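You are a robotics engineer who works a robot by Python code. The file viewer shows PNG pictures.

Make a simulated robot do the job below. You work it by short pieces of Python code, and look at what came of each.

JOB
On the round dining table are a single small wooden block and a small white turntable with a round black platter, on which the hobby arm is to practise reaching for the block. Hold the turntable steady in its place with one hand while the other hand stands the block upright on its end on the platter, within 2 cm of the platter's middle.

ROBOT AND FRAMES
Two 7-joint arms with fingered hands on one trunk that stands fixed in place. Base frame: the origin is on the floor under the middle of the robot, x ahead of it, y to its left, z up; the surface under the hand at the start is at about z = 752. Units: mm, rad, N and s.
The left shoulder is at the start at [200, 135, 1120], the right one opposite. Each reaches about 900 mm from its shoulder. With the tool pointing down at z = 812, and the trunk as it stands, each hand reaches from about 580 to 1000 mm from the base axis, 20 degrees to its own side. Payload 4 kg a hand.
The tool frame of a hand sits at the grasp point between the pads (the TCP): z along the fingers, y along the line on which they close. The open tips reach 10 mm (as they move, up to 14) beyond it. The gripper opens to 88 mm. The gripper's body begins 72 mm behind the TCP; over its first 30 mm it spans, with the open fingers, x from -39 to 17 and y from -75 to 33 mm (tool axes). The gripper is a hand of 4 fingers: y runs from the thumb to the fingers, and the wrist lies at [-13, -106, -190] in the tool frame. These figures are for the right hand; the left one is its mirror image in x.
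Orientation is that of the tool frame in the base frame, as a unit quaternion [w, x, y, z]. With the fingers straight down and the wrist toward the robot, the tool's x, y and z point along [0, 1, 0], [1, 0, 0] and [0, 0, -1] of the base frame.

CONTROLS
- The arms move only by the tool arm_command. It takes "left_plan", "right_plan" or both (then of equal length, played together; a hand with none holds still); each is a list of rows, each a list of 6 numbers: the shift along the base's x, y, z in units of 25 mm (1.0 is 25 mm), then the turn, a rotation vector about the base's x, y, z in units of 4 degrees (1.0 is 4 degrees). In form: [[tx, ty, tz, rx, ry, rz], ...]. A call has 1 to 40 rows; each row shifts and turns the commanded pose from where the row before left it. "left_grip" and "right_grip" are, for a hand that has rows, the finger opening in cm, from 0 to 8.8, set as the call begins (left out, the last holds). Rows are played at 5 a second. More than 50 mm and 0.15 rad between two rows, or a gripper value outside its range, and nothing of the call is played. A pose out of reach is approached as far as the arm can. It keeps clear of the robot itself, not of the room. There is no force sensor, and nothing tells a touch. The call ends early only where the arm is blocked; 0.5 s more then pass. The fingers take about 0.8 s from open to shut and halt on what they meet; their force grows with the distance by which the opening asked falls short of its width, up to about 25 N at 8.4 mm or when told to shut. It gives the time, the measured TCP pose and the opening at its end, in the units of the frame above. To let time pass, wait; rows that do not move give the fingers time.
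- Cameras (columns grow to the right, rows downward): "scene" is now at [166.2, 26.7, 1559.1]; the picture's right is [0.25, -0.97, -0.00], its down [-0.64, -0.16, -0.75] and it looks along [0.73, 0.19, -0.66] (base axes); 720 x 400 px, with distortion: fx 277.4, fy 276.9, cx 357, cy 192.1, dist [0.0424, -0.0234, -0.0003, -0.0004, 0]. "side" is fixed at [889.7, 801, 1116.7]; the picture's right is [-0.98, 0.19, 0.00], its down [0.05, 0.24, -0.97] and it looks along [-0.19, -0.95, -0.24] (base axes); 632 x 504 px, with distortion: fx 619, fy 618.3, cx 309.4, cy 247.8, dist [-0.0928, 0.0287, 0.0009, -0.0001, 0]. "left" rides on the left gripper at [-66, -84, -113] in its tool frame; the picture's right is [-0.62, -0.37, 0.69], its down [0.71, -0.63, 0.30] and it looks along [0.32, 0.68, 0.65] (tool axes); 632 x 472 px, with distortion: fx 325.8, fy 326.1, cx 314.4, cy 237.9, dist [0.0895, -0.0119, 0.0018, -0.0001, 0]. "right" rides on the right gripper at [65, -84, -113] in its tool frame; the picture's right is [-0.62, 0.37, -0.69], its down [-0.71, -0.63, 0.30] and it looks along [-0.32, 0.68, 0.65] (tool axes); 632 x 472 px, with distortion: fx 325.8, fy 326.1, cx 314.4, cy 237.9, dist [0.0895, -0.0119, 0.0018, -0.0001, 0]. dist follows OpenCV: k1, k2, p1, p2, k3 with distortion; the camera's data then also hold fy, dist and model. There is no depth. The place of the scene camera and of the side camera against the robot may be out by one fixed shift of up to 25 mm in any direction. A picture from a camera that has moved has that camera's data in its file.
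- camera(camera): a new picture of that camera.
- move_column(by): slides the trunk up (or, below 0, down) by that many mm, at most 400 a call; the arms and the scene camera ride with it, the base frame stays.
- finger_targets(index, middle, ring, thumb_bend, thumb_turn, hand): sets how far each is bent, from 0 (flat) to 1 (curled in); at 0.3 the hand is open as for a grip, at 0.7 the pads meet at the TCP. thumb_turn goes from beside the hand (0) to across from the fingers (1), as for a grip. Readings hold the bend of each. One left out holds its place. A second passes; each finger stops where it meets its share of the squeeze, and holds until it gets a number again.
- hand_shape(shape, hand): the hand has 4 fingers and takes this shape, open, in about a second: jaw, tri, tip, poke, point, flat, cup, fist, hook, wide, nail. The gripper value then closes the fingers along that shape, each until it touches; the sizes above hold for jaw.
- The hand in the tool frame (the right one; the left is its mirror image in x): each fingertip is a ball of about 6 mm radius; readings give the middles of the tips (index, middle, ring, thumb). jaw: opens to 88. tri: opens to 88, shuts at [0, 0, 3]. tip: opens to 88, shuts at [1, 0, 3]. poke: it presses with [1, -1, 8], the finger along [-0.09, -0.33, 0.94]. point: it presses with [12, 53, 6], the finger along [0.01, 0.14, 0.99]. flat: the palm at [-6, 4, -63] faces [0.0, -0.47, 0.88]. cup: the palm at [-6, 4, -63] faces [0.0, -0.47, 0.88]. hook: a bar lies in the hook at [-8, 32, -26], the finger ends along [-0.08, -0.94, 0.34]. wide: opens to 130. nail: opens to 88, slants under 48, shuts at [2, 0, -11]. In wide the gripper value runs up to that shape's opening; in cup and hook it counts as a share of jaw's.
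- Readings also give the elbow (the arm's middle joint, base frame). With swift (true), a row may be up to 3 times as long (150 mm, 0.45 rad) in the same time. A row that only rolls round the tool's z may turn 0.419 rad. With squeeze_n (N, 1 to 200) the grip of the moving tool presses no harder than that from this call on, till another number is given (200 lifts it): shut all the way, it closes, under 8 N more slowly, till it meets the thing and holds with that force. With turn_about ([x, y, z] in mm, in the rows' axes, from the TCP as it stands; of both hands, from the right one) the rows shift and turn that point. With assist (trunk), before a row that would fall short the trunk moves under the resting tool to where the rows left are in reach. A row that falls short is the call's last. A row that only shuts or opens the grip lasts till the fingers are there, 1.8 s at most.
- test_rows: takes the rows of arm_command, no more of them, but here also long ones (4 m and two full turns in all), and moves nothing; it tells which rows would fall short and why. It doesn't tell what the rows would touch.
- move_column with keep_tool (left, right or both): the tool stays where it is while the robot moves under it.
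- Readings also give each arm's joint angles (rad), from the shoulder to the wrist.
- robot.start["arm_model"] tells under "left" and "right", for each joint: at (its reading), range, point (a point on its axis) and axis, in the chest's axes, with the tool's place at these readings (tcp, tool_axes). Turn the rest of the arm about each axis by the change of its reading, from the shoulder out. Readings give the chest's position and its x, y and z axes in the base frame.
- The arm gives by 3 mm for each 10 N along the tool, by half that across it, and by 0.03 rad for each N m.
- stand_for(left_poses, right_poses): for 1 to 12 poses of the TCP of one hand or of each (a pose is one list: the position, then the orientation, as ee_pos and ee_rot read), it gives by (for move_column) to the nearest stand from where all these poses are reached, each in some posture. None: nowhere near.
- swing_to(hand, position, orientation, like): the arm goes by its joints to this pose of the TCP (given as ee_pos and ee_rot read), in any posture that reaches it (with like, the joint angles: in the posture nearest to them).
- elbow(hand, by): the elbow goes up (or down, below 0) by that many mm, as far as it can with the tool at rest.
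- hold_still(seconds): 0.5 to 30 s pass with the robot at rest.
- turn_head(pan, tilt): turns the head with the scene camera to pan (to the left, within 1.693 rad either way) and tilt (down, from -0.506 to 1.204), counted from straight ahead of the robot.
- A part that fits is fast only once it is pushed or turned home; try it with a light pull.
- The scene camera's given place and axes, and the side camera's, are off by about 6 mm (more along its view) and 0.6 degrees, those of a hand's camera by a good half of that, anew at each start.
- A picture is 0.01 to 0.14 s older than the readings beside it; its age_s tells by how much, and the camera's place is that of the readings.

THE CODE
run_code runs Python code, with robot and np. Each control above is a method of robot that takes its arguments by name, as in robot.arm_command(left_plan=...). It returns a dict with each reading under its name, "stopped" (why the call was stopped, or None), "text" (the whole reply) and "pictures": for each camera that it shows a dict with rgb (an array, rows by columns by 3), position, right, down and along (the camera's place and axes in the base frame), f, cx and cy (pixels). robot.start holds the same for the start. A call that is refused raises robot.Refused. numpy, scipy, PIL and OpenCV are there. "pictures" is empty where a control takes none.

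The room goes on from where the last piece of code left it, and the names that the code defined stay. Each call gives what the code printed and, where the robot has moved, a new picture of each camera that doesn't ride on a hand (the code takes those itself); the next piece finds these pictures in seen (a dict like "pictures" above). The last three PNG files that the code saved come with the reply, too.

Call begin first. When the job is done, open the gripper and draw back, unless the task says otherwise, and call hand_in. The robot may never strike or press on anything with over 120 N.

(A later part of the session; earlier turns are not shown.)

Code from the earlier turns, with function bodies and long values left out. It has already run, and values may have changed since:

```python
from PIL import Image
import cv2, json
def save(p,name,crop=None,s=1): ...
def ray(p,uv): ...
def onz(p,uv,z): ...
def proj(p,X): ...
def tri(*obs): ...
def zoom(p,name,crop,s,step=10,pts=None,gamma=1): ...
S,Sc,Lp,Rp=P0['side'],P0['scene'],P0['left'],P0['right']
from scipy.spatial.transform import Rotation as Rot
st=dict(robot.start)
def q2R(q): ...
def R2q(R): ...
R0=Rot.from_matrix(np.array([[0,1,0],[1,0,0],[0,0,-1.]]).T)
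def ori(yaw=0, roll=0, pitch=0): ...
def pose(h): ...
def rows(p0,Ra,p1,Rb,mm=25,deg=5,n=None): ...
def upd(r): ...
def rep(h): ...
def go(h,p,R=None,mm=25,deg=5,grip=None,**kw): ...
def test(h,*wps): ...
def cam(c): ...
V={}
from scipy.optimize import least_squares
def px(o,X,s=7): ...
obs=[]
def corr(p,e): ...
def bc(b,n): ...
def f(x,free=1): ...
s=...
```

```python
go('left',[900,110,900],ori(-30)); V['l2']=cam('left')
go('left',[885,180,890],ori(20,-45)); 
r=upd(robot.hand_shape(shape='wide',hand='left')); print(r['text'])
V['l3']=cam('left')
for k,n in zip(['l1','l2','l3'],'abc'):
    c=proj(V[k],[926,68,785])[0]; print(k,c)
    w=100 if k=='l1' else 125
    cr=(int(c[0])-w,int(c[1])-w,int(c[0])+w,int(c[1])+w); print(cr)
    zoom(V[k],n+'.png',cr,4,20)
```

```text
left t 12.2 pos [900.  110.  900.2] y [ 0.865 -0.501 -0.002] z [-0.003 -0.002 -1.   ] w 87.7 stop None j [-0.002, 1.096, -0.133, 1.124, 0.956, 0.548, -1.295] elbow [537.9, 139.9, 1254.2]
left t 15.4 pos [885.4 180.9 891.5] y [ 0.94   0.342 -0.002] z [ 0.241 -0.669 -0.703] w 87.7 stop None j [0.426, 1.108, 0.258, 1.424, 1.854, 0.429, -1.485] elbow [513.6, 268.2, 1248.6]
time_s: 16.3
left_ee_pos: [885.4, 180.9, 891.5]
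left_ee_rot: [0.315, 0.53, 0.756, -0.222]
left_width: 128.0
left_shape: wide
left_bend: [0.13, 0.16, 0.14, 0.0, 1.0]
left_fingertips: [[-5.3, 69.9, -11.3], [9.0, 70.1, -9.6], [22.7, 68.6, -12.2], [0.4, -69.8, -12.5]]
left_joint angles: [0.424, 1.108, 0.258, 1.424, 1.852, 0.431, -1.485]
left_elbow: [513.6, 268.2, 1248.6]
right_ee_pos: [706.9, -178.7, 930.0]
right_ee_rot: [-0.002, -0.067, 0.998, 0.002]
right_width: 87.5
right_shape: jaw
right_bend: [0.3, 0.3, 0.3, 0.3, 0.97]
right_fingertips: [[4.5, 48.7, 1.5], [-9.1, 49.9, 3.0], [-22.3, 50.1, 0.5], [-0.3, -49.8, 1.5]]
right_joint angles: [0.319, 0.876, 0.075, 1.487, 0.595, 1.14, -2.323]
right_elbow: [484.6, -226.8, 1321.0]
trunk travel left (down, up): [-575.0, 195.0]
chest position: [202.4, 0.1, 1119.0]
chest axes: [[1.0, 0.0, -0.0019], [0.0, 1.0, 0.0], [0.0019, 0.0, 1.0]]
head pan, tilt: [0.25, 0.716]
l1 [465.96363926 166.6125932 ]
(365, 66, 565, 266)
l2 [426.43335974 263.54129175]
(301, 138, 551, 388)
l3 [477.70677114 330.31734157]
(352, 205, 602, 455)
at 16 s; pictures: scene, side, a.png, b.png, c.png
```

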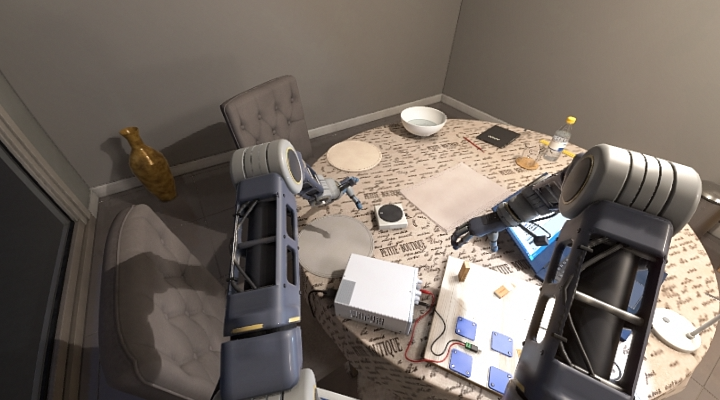

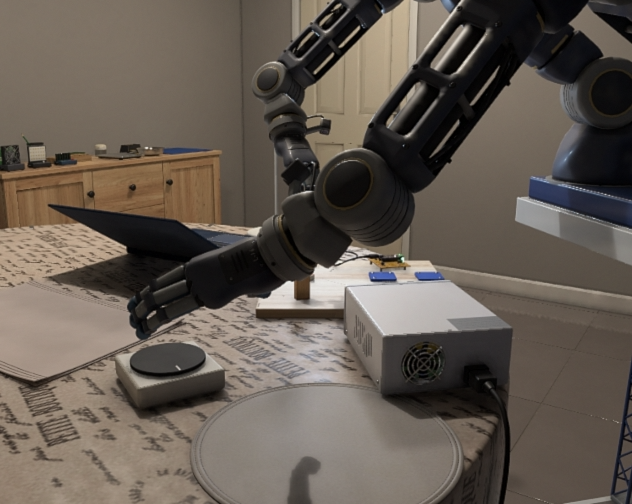

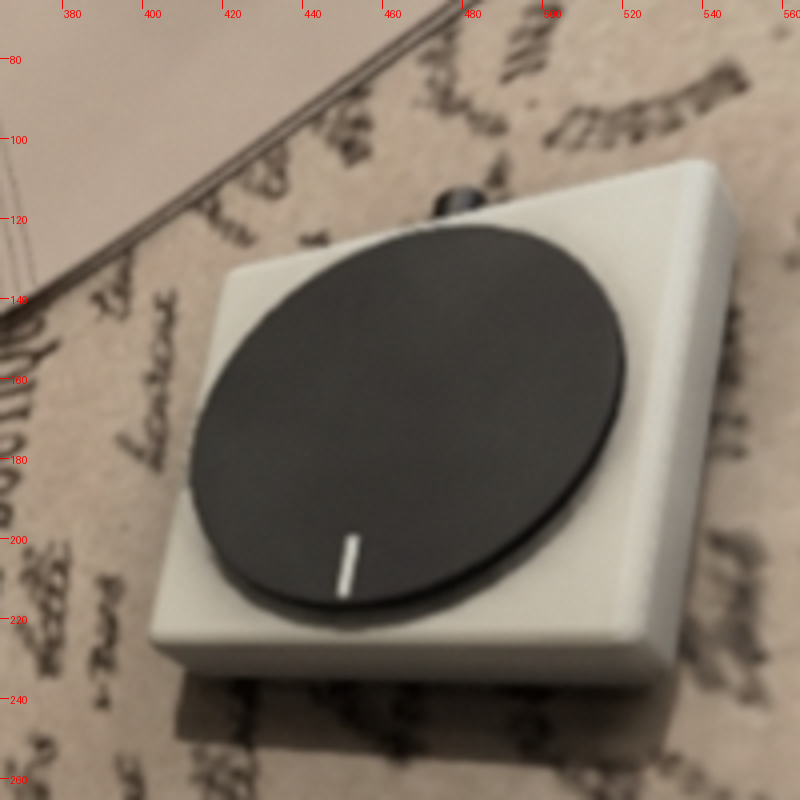

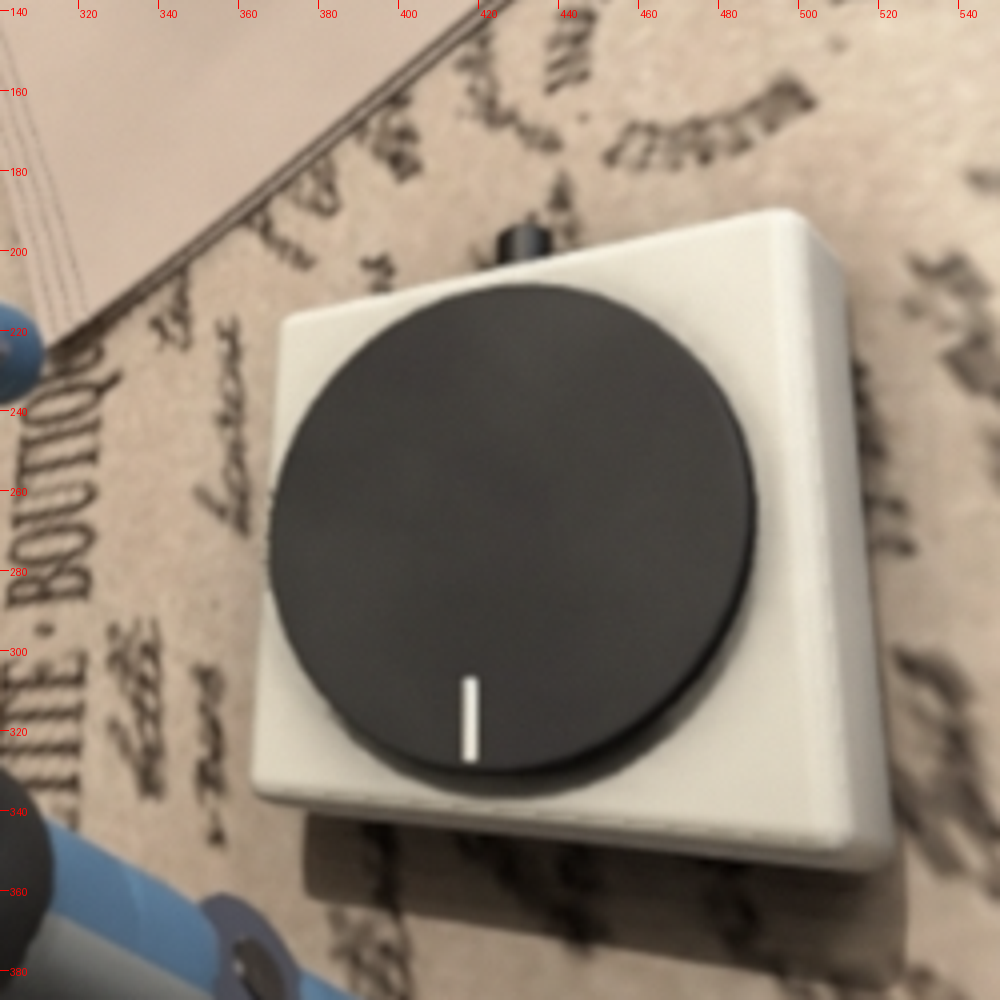

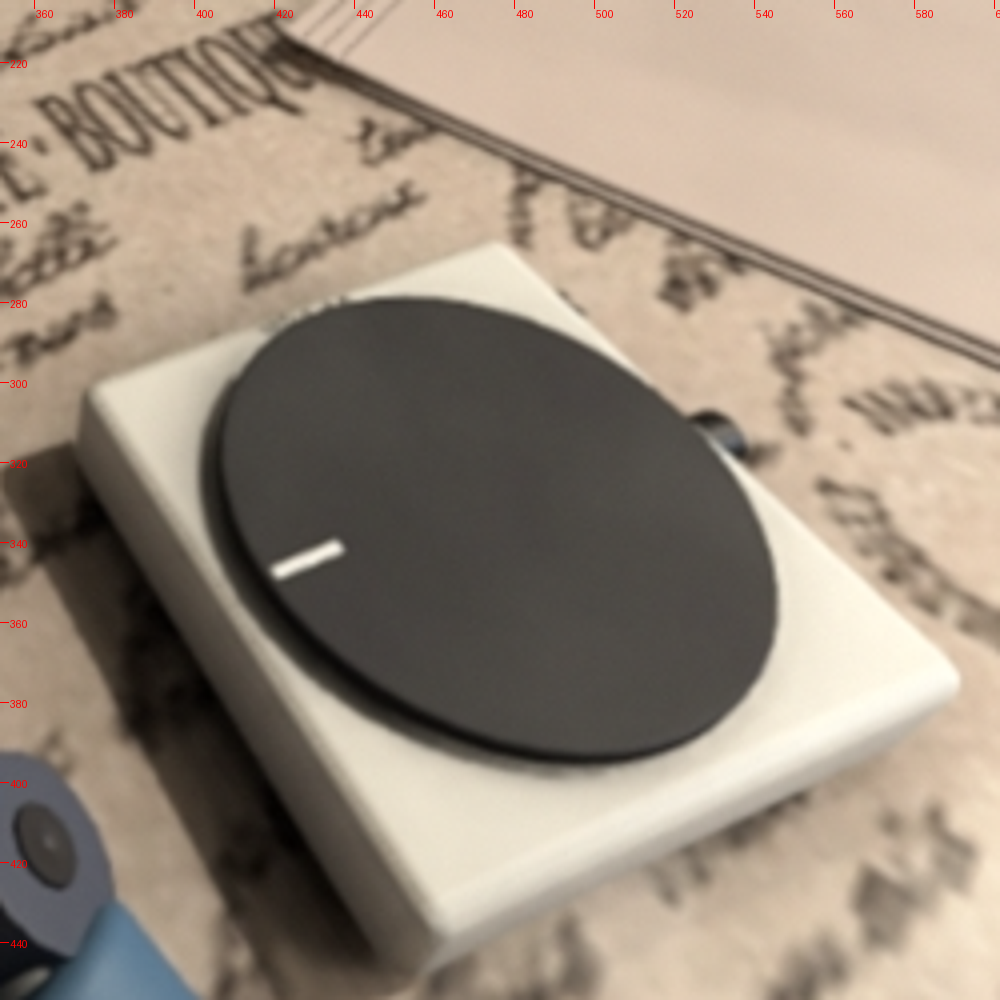

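```python
V['l0']=Lp
ob2=[]
for k,o,s_,d in [('l1',(365,66),4,dict(mi=(353,535),mo=(343,597),A=(149,640),B=(228,268),C=(708,158),D=(643,641))),
 ('l2',(301,138),4,dict(mi=(470,677),mo=(471,761),A=(250,792),B=(280,315),C=(793,207),D=(853,850))),
 ('l3',(352,205),4,dict(mi=(342,546),mo=(273,573),A=(86,392),B=(499,240),C=(960,680),D=(442,937))),
 ('l0',(370,0),7,dict(mi=(349,403),mo=(315,478),A=(130,542),B=(374,64),D=(550,528)))]:
    for n,X in d.items(): ob2.append((k,n,px(o,X,s_)))
# table features by SIFT for camera calibration
sift=cv2.SIFT_create(); 
def feats(p):
    g=cv2.resize(cv2.cvtColor(p['rgb'],cv2.COLOR_RGB2GRAY),None,fx=2,fy=2,interpolation=cv2.INTER_CUBIC)
    k,d=sift.detectAndCompute(g,None); return (np.array([a.pt for a in k])-.5)/2,d
def match(a,b,z=752,tol=15):
    ka,da=feats(a);kb,db=feats(b); out=[]
    for m,n in cv2.BFMatcher().knnMatch(da,db,k=2):
        if m.distance<.8*n.distance:
            A=onz(a,ka[m.queryIdx],z);B=onz(b,kb[m.trainIdx],z)
            if np.linalg.norm(A-B)<tol and np.linalg.norm(A[:2]-[926,68])<300 and np.linalg.norm(A[:2]-[926,68])>120: out.append((ka[m.queryIdx],kb[m.trainIdx]))
    return out
ms=[]
for a,b in [('l0','l1'),('l1','l2'),('l1','l3'),('l2','l3'),('l0','l2')]:
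    m=match(V[a],V[b]); print(a,b,len(m)); ms+=[(a,b,u,v) for u,v in m[::max(1,len(m)//30)]]
def tc(x,n):
    if n=='mi': return np.array([x[6],x[7],x[10]])
    if n=='mo': return np.array([x[8],x[9],x[10]])
    return bc(list(x[:6])+[0],n+'b')
def f2(x):
    r=[]; C={k:corr(V[k],x[12:]) for k in('l0','l1','l2','l3')}
    for k,n,uv in ob2: r+=list((proj(C[k],tc(x,n))[0]-uv)/(.4 if n[0]=='m' else 1))
    for a,b,u,v in ms: r+=list((proj(C[b],onz(C[a],u,x[11]))[0]-v)/1.5)
    return r+list(x[12:15]/2)+list(x[15:18]/.3)
s=least_squares(f2,[926,68,785,20,108,108,915,100,912,110,795,752]+[0]*6,loss='soft_l1'); np.set_printoptions(suppress=True); print(s.x.round(2),np.sqrt(np.mean(s.fun**2)))
tt=s.x[:12]; eL=s.x[12:]
for k in('l1','l2','l3'):
    p=corr(V[k],eL); g=cv2.GaussianBlur(cv2.cvtColor(p['rgb'],cv2.COLOR_RGB2GRAY),(3,3),0)
    c=proj(p,[tt[0],tt[1],tt[10]])[0].astype(int)
    m=cv2.morphologyEx((g<110).astype(np.uint8),cv2.MORPH_OPEN,np.ones((9,9)))
    n,lab=cv2.connectedComponents(m); cs=max(cv2.findContours((lab==lab[c[1],c[0]]).astype(np.uint8),0,1)[0],key=len)[:,0]
    W=np.array([onz(p,u.astype(float),tt[10])[:2] for u in cs]); 
    fit=least_squares(lambda y:np.linalg.norm(W-y[:2],axis=1)-y[2],[926,68,45],loss='cauchy'); print(k,fit.x.round(1))
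```

```text
l0 l1 104
l1 l2 182
l1 l3 259
l2 l3 149
l0 l2 10
[926.71  69.65 780.73  20.31 107.11 106.88 917.37  98.88 912.24 112.77
 788.79 753.49   0.22  -3.82  -1.99  -0.52   0.22  -0.09] 1.1400789420817272
l1 [925.3  73.6  48.3]
l2 [925.6  71.7  47.6]
l3 [925.6  73.5  48.2]
at 16 s; pictures: none, as the robot has not moved
```

```python
TC=np.array([926.3,70.5,0]); Rt=Rot.from_euler('z',20.3,degrees=True)
def T(x,y,z): return TC+Rt.apply([x,y,z])
RL=Rot.from_euler('z',20.3,degrees=True)*Rot.from_euler('y',-2.5,degrees=True)*Rot.from_euler('x',-43,degrees=True)*R0
def tips(h):
    p,R=pose(h); return p+R.apply(np.array(st[h+'_fingertips']))
def tipsT(h): return Rt.inv().apply(tips(h)-TC).round(1)
go('left',T(0,42,812),RL,mm=15)
print(tipsT('left'))
V['l4']=cam('left'); p=corr(V['l4'],eL)
zoom(p,'a.png',(0,0,632,472),2,50,pts=list(proj(p,tips('left')))+list(proj(p,[tc(tt,n) for n in 'ABCD'])))
zoom(cam('side'),'b.png',(60,260,340,470),4,20)
```

```text
left t 18.4 pos [912.7 108.9 810.6] y [0.936 0.349 0.042] z [ 0.267 -0.626 -0.733] w 129.4 stop None j [0.208, 1.288, 0.157, 1.285, 2.269, 0.438, -1.792] elbow [547.8, 201.8, 1185.1]
[[ 69.7  45.5 826.2]
 [ 71.2  54.4 815.8]
 [ 71.6  67.4 808.6]
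 [-71.   49.9 817.4]]
at 18 s; pictures: scene, side, a.png, b.png
```

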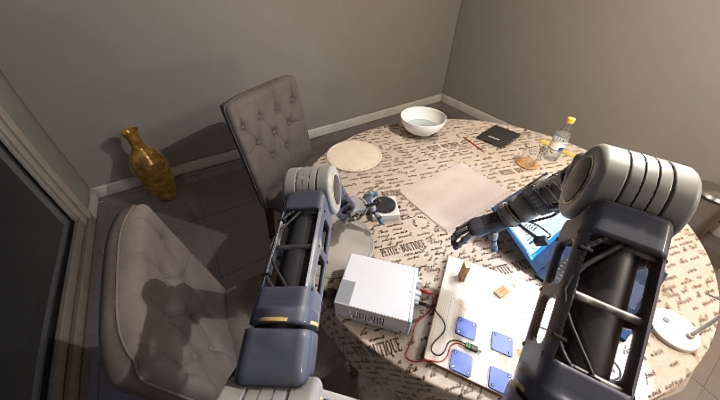

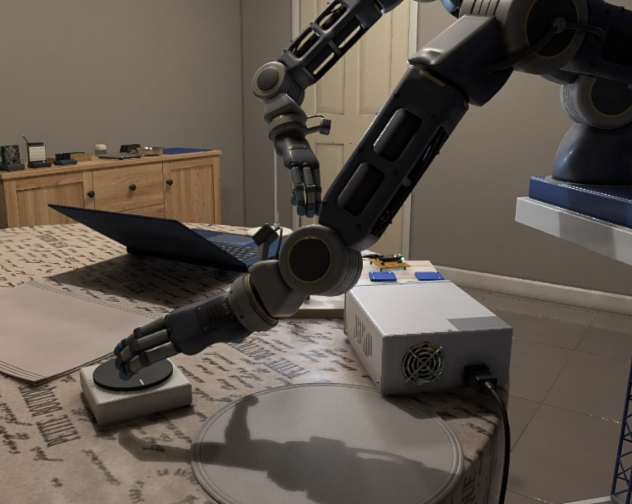

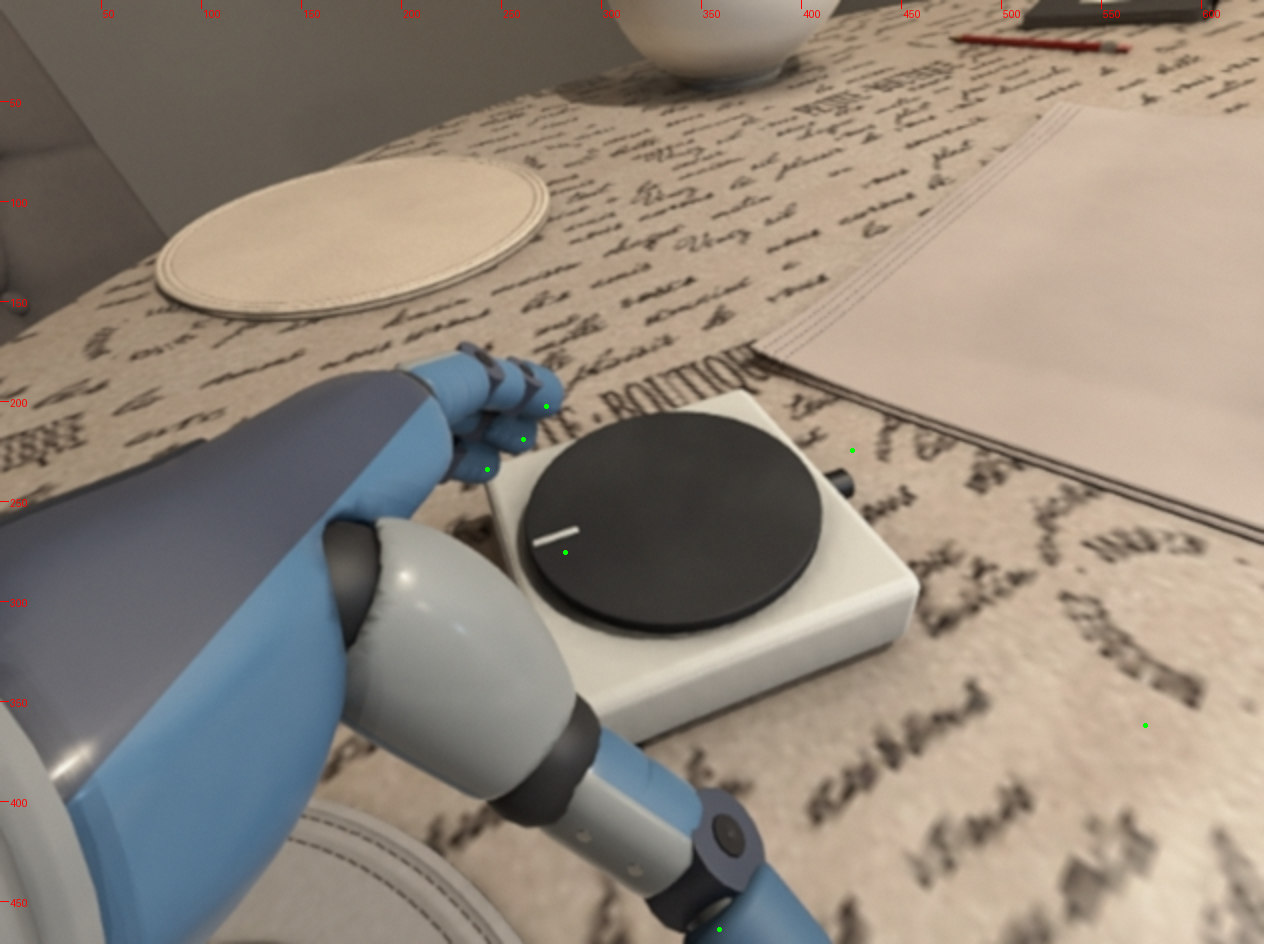

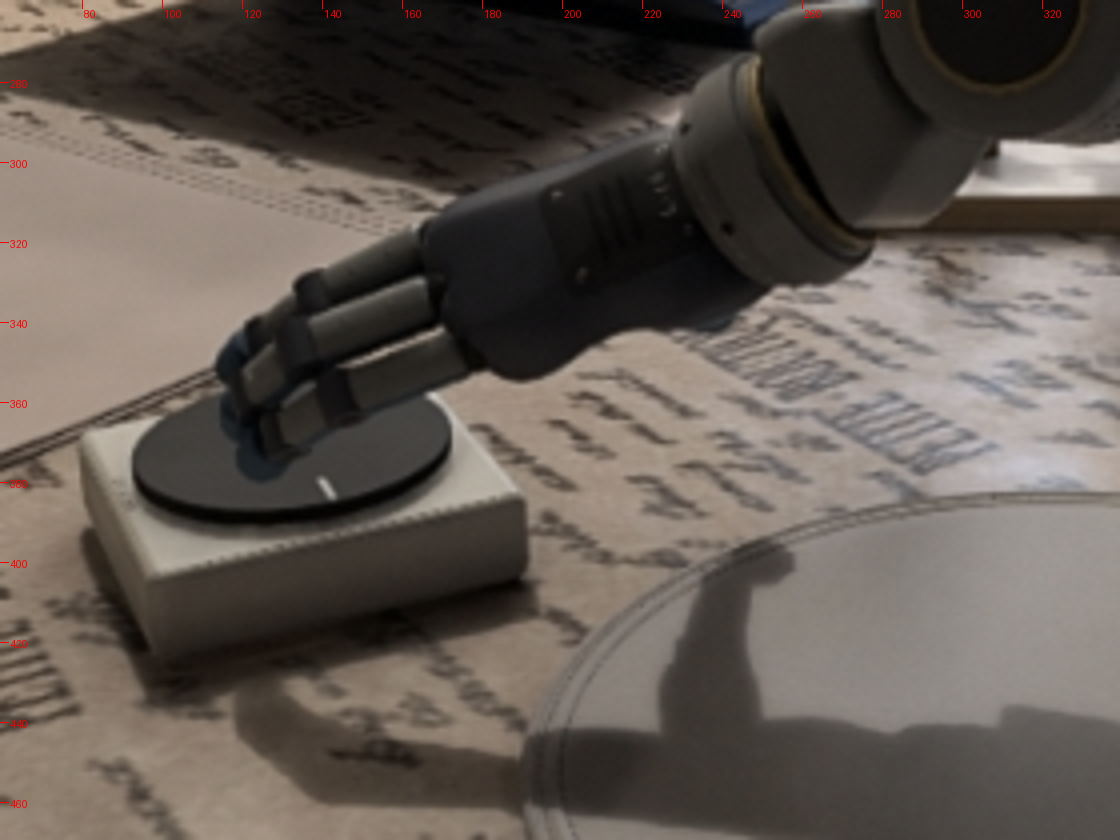

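```python
a=cam('side'); la=cam('left')
upd(robot.hold_still(seconds=2)); 
b=cam('side'); V['l5']=cam('left')
p=corr(V['l4'],eL)
print('mi',onz(p,px((0,0),(578,529),2),tt[10]).round(1),'mo',onz(p,px((0,0),(534,543),2),tt[10]).round(1))
for n,X in dict(B=(742,390),C=(920,583)).items(): print(n,onz(p,px((0,0),X,2),tt[2]).round(1),tc(tt,n).round(1))
def platter(p,c,z,thr=110):
    g=cv2.GaussianBlur(cv2.cvtColor(p['rgb'],cv2.COLOR_RGB2GRAY),(3,3),0)
    m=cv2.morphologyEx((g<thr).astype(np.uint8),cv2.MORPH_OPEN,np.ones((9,9)))
    n,lab=cv2.connectedComponents(m); cs=max(cv2.findContours((lab==lab[c[1],c[0]]).astype(np.uint8),0,1)[0],key=len)[:,0]
    W=np.array([onz(p,u.astype(float),z)[:2] for u in cs]); 
    return least_squares(lambda y:np.linalg.norm(W-y[:2],axis=1)-y[2],list(onz(p,np.array(c,float),z)[:2])+[47],loss='cauchy').x.round(1)
print(platter(p,(340,258),tt[10]-1.5),platter(corr(V['l5'],eL),(340,258),tt[10]-1.5))
im=np.concatenate([S['rgb'][250:504,:400],a['rgb'][250:504,:400],b['rgb'][250:504,:400]],0)
Image.fromarray(im).resize((800,1524),Image.LANCZOS).save('a.png')
save(V['l5'],'b.png',s=1.5)
```

```text
mi [960.6 133.1 788.8] mo [956.2 146.7 788.8]
B [1037.5   70.6  780.7] [995.5  38.1 780.7]
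C [937.3  34.8 780.7] [895.    1.  780.7]
[969.  105.4  49.2] [968.9 105.1  49. ]
at 20 s; pictures: scene, side, a.png, b.png
```

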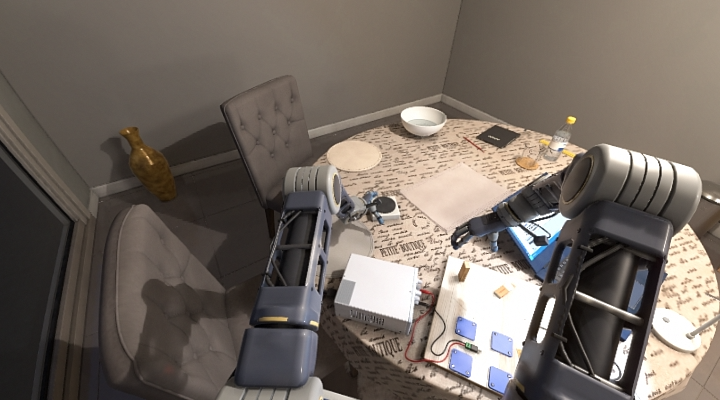

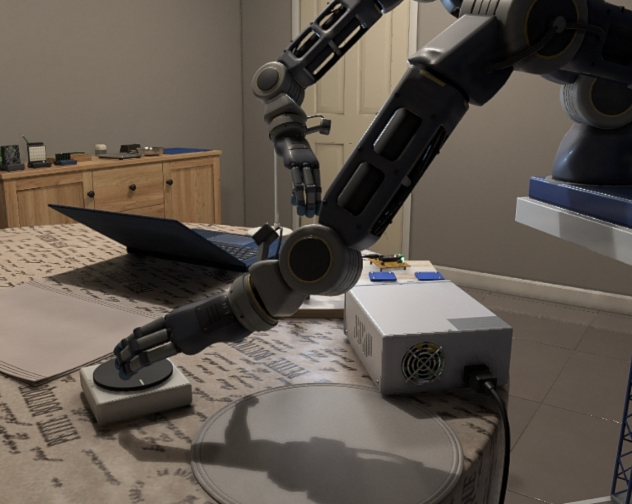

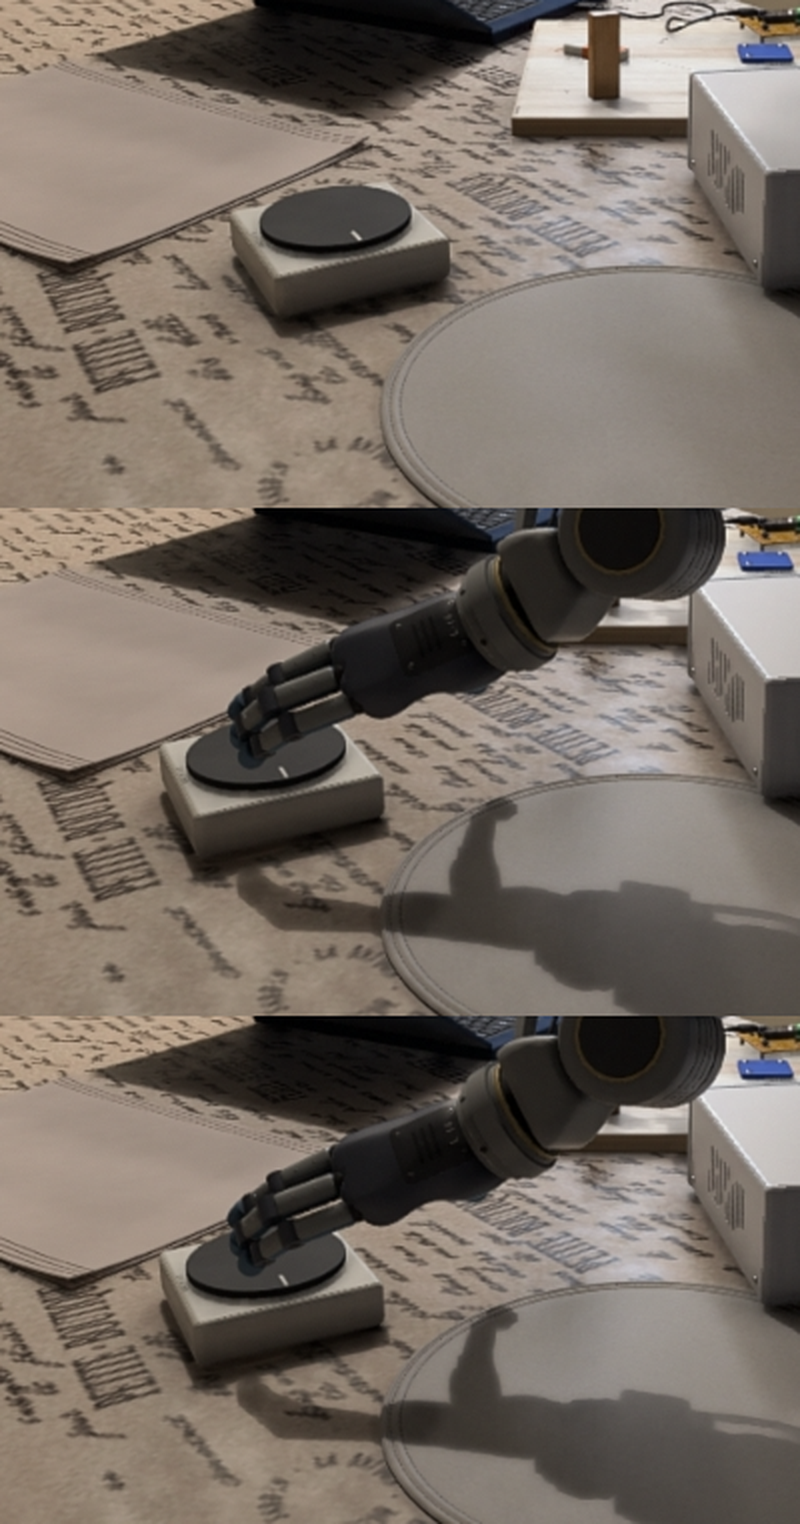

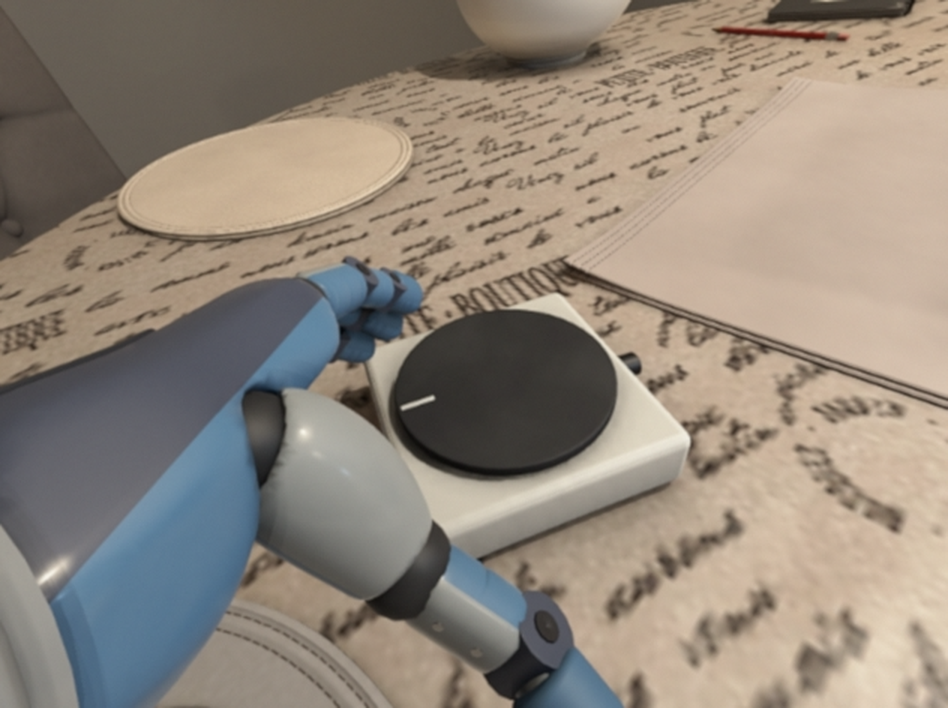

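```python
TC=np.array([969,103.5,0])
go('left',T(0,60,850),RL,mm=15)
r=upd(robot.move_column(by=-90,keep_tool='both')); print(r['text'])
test('left',(T(0,32,767),RL))
for roll,ypick,yplace in [(50,-81,-15),(50,-81,-5),(40,-81,-20),(-40,99,72)]:
    print('==',roll,ypick,yplace)
    wps=[]
    if ypick<0: wps=[([690,-179,950],ori(10,roll/2))]
    test('right',*wps,([711,-180,920],ori(ypick,roll)),([711,-180,830],ori(ypick,roll)),([711,-180,900],ori(ypick,roll)),(T(0,0,900),ori(yplace,roll)),(T(0,0,848),ori(yplace,roll)))
```

```text
left t 22.2 pos [947.4 159.7 849.9] y [0.935 0.352 0.049] z [ 0.273 -0.624 -0.733] w 129.4 stop None j [0.314, 1.306, 0.244, 1.093, 1.747, 0.342, -1.361] elbow [542.5, 235.7, 1180.5]
time_s: 24.2
left_ee_pos: [947.6, 159.4, 850.7]
left_ee_rot: [0.313, 0.538, 0.759, -0.19]
left_width: 129.4
left_shape: wide
left_bend: [0.13, 0.15, 0.12, 0.0, 1.0]
left_fingertips: [[-5.2, 69.7, -12.4], [8.4, 70.8, -10.8], [22.8, 71.0, -14.3], [0.2, -71.2, -13.5]]
left_joint angles: [0.305, 1.11, 0.215, 1.189, 1.546, 0.337, -1.086]
left_elbow: [524.4, 229.7, 1159.3]
right_ee_pos: [704.8, -180.0, 931.3]
right_ee_rot: [-0.002, -0.067, 0.998, 0.002]
right_width: 87.5
right_shape: jaw
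right_bend: [0.3, 0.3, 0.3, 0.3, 0.97]
right_fingertips: [[4.5, 48.7, 1.5], [-9.1, 49.9, 3.0], [-22.3, 50.1, 0.5], [-0.3, -49.8, 1.5]]
right_joint angles: [0.309, 0.73, 0.059, 1.445, 0.578, 1.297, -2.22]
right_elbow: [455.6, -211.7, 1274.2]
trunk travel left (down, up): [-485.0, 285.0]
chest position: [202.0, -0.8, 1029.5]
chest axes: [[1.0, 0.0, -0.0019], [0.0, 1.0, 0.0], [0.0019, 0.0, 1.0]]
head pan, tilt: [0.25, 0.716]
every row is in reach
left fingertips at the last pose, as now bent (base frame): [[1021.0, 162.0, 782.0], [1019.0, 172.0, 771.0], [1015.0, 184.0, 765.0], [888.0, 117.0, 773.0]]
== 50 -81 -15
every row is in reach
right fingertips at the last pose, as now bent (base frame): [[1019.0, 97.0, 850.0], [1018.0, 89.0, 839.0], [1015.0, 78.0, 830.0], [923.0, 119.0, 847.0]]
== 50 -81 -5
every row is in reach
right fingertips at the last pose, as now bent (base frame): [[1020.0, 105.0, 850.0], [1020.0, 97.0, 839.0], [1019.0, 85.0, 830.0], [921.0, 110.0, 847.0]]
== 40 -81 -20
every row is in reach
right fingertips at the last pose, as now bent (base frame): [[1019.0, 93.0, 850.0], [1016.0, 83.0, 840.0], [1012.0, 71.0, 833.0], [924.0, 123.0, 847.0]]
== -40 99 72
every row is in reach
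right fingertips at the last pose, as now bent (base frame): [[983.0, 152.0, 843.0], [995.0, 150.0, 851.0], [1003.0, 147.0, 862.0], [956.0, 57.0, 847.0]]
at 24 s; pictures: scene, side
```

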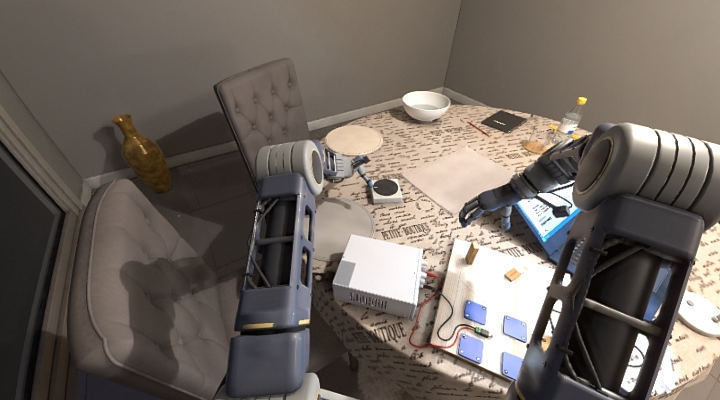

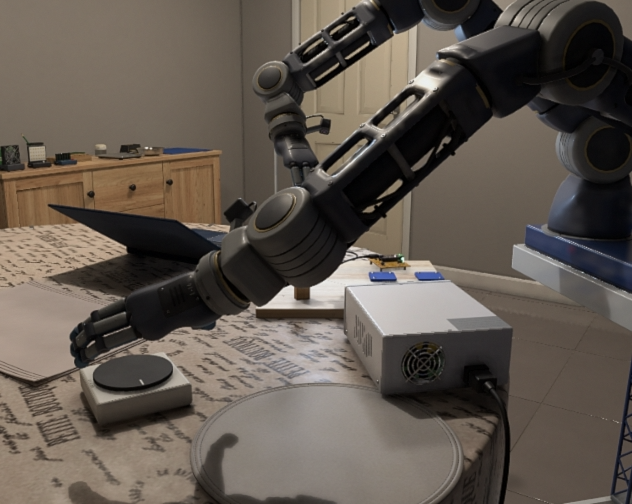

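```python
V['l6']=cam('left'); p=corr(V['l6'],eL); c=proj(p,T(0,0,789))[0].astype(int); print(platter(p,c,787.5))
go('left',T(0,34,800),RL,mm=12)
print(tipsT('left'))
V['l7']=cam('left'); p=corr(V['l7'],eL)
cor=[T(sx*54,sy*54,z) for sx in(-1,1) for sy in(-1,1) for z in (781,753)]
zoom(p,'a.png',(0,0,632,472),2,50,pts=list(proj(p,tips('left')))+list(proj(p,cor)))
zoom(cam('side'),'b.png',(30,280,310,470),4,20)
```

```text
[968.2 104.4  48.6]
left t 25.8 pos [956.3 135.8 799.9] y [0.937 0.347 0.039] z [ 0.264 -0.631 -0.729] w 129.4 stop None j [0.281, 1.236, 0.262, 1.107, 1.635, 0.293, -1.206] elbow [541.5, 223.0, 1117.8]
[[ 68.4  39.4 815.2]
 [ 70.   48.2 804.8]
 [ 70.4  61.1 797.5]
 [-72.2  44.  806.8]]
at 26 s; pictures: scene, side, a.png, b.png
```

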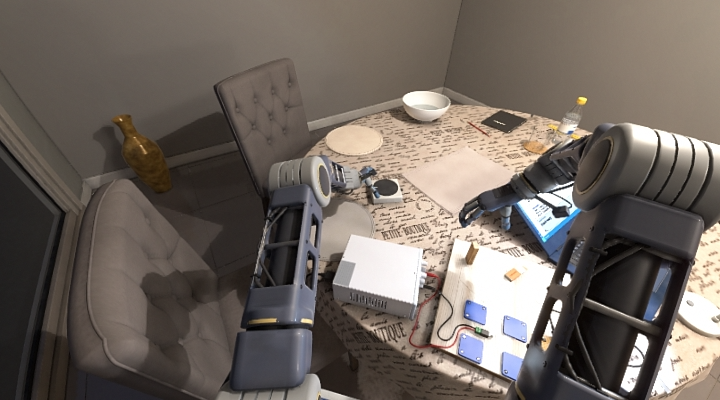

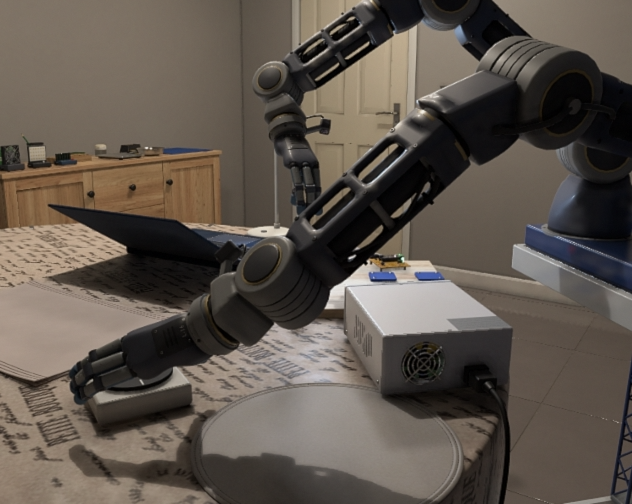

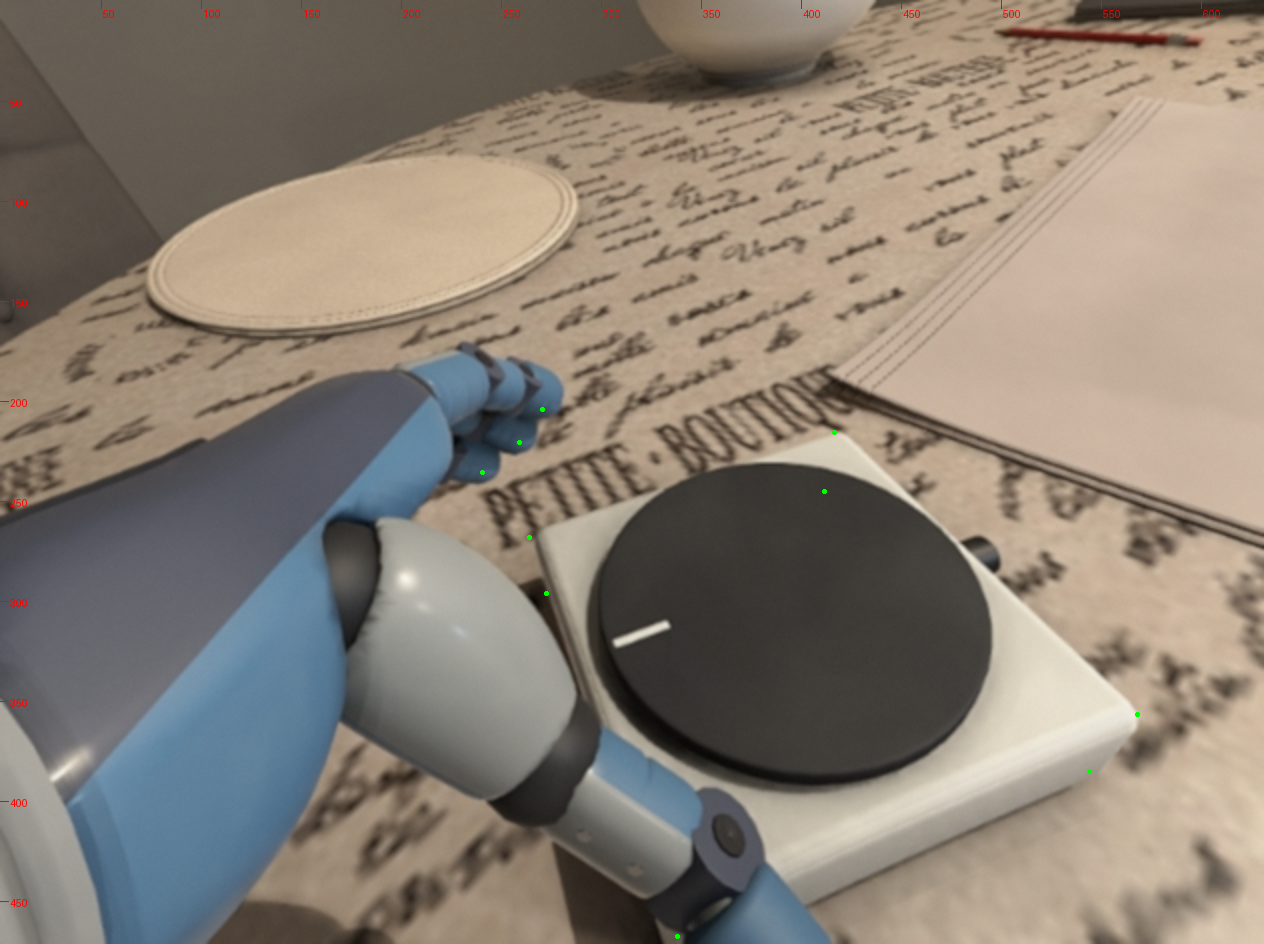

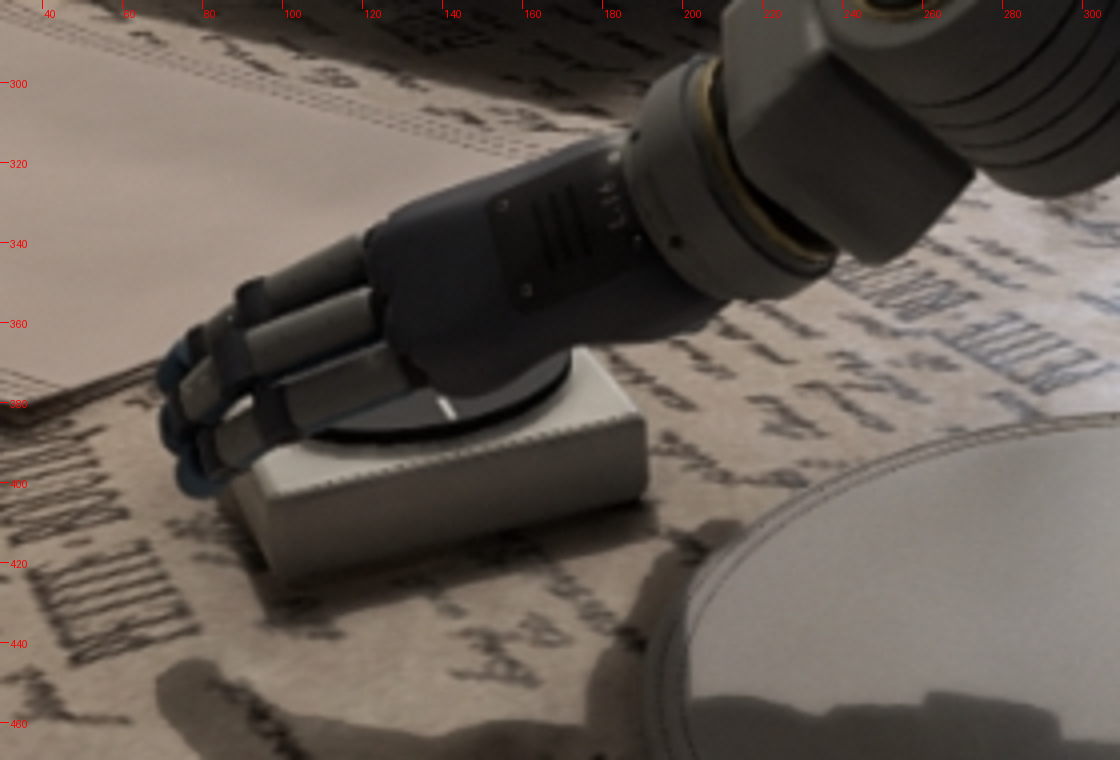

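```python
go('left',T(1.0,28,767),RL,mm=6)
print(tipsT('left'))
def showL(name='a.png'):
    V['l']=cam('left'); p=corr(V['l'],eL)
    zoom(p,name,(0,0,632,472),2,50,pts=list(proj(p,tips('left')))+list(proj(p,cor)))
    return p
p=showL()
zoom(cam('side'),'b.png',(30,280,310,470),4,20)
```

```text
left t 27.3 pos [960.2 131.8 772. ] y [0.937 0.347 0.042] z [ 0.267 -0.633 -0.727] w 129.4 stop None j [0.274, 1.307, 0.272, 1.049, 1.663, 0.291, -1.251] elbow [548.5, 224.5, 1089.8]
[[ 70.7  34.3 787.5]
 [ 72.2  43.1 777. ]
 [ 72.7  56.  769.7]
 [-70.1  36.3 780. ]]
at 27 s; pictures: scene, side, a.png, b.png
```

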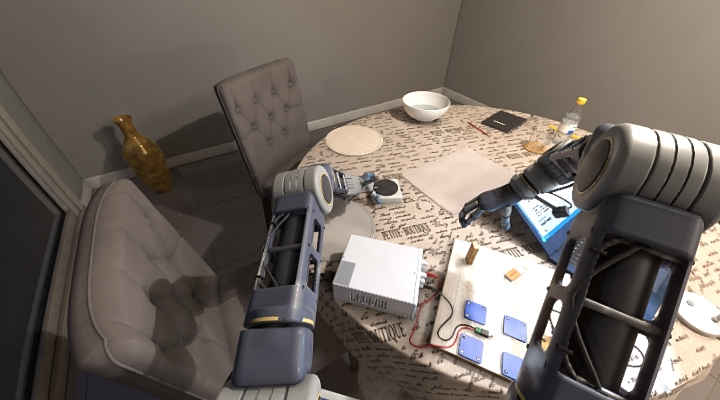

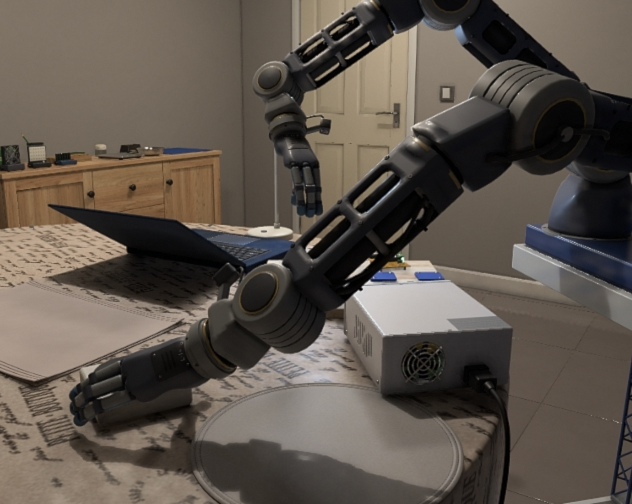

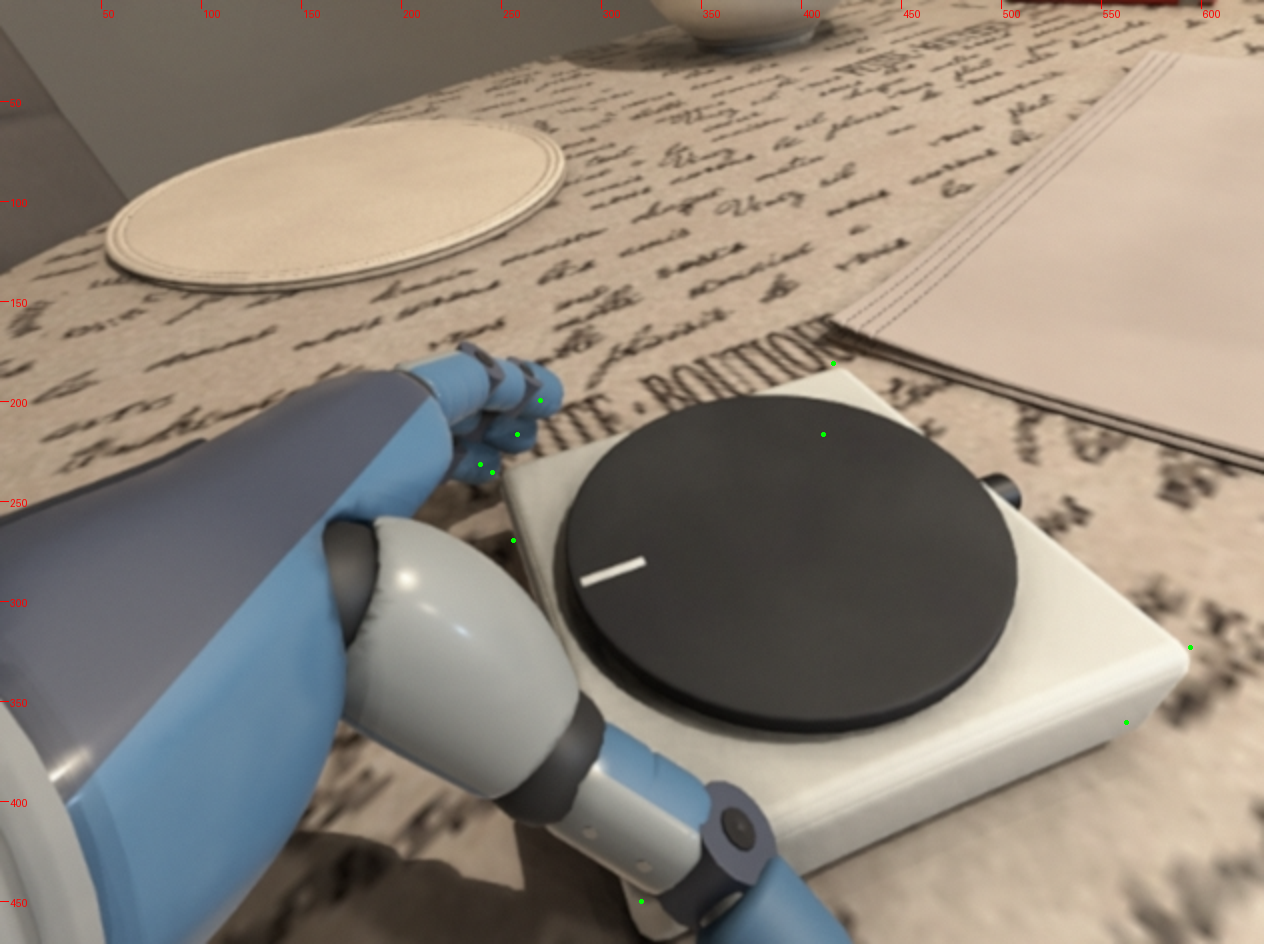

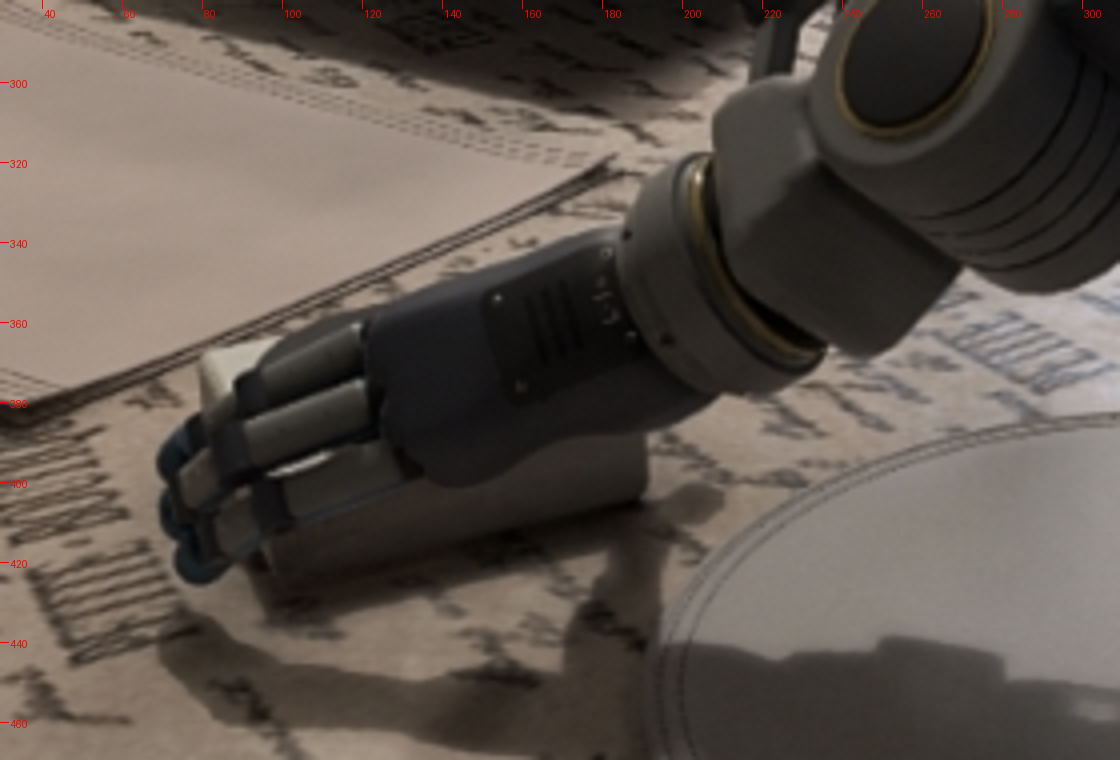

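```python
pl,Rl=pose('left'); pc=corr(V['l'],eL)
def ontool(p,uv,h,xt=0):
    P,R=pose(h); o,d=ray(p,uv); o=R.inv().apply(o-P); d=R.inv().apply(d); return o+d*(xt-o[0])/d[0]
for X in [(350,580),(460,650),(560,770),(640,820),(720,865),(770,920),(580,690),(490,790),(600,725),(660,890),(800,880)]:
    t=ontool(pc,px((0,0),X,2),'left'); print(X,t.round(0),Rt.inv().apply(pl+Rl.apply(t)-TC).round(0))
print(st['left_bend'],st['left_fingertips'])
r=upd(robot.arm_command(left_plan=[[0,0,.12,0,0,0]]*2)); rep('left'); print(tipsT('left'),st['left_bend'],st['left_fingertips'])
p=showL()
```

```text
(350, 580) [  0. -11. -73.] [-12.  80. 824.]
(460, 650) [  0. -21. -56.] [-22.  68. 812.]
(560, 770) [  0. -41. -44.] [-40.  60. 802.]
(640, 820) [  0. -48. -31.] [-48.  51. 792.]
(720, 865) [  0. -56. -17.] [-55.  41. 782.]
(770, 920) [  0. -64. -10.] [-62.  37. 777.]
(580, 690) [  0. -26. -34.] [-26.  53. 795.]
(490, 790) [  0. -43. -57.] [-43.  68. 811.]
(600, 725) [  0. -33. -32.] [-32.  52. 794.]
(660, 890) [  0. -58. -32.] [-57.  52. 793.]
(800, 880) [  0. -59.   3.] [-58.  27. 767.]
[0.13, 0.15, 0.12, 0.0, 1.0] [[-5.2, 69.7, -12.4], [8.4, 70.8, -10.8], [22.8, 71.0, -14.3], [-2.7, -71.3, -12.6]]
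left t 28.1 pos [960.  128.6 773.9] y [0.937 0.347 0.044] z [ 0.267 -0.629 -0.73 ] w 129.4 stop None j [0.274, 1.3, 0.276, 1.058, 1.672, 0.286, -1.264] elbow [543.3, 220.9, 1092.2]
[[ 69.3  31.4 789.5]
 [ 70.9  40.2 779.1]
 [ 71.4  53.1 771.9]
 [-70.6  35.6 780.9]] [0.13, 0.15, 0.12, 0.0, 1.0] [[-5.2, 69.7, -12.4], [8.4, 70.8, -10.8], [22.8, 71.0, -14.3], [-0.4, -70.5, -13.5]]
at 28 s; pictures: scene, side, a.png
```

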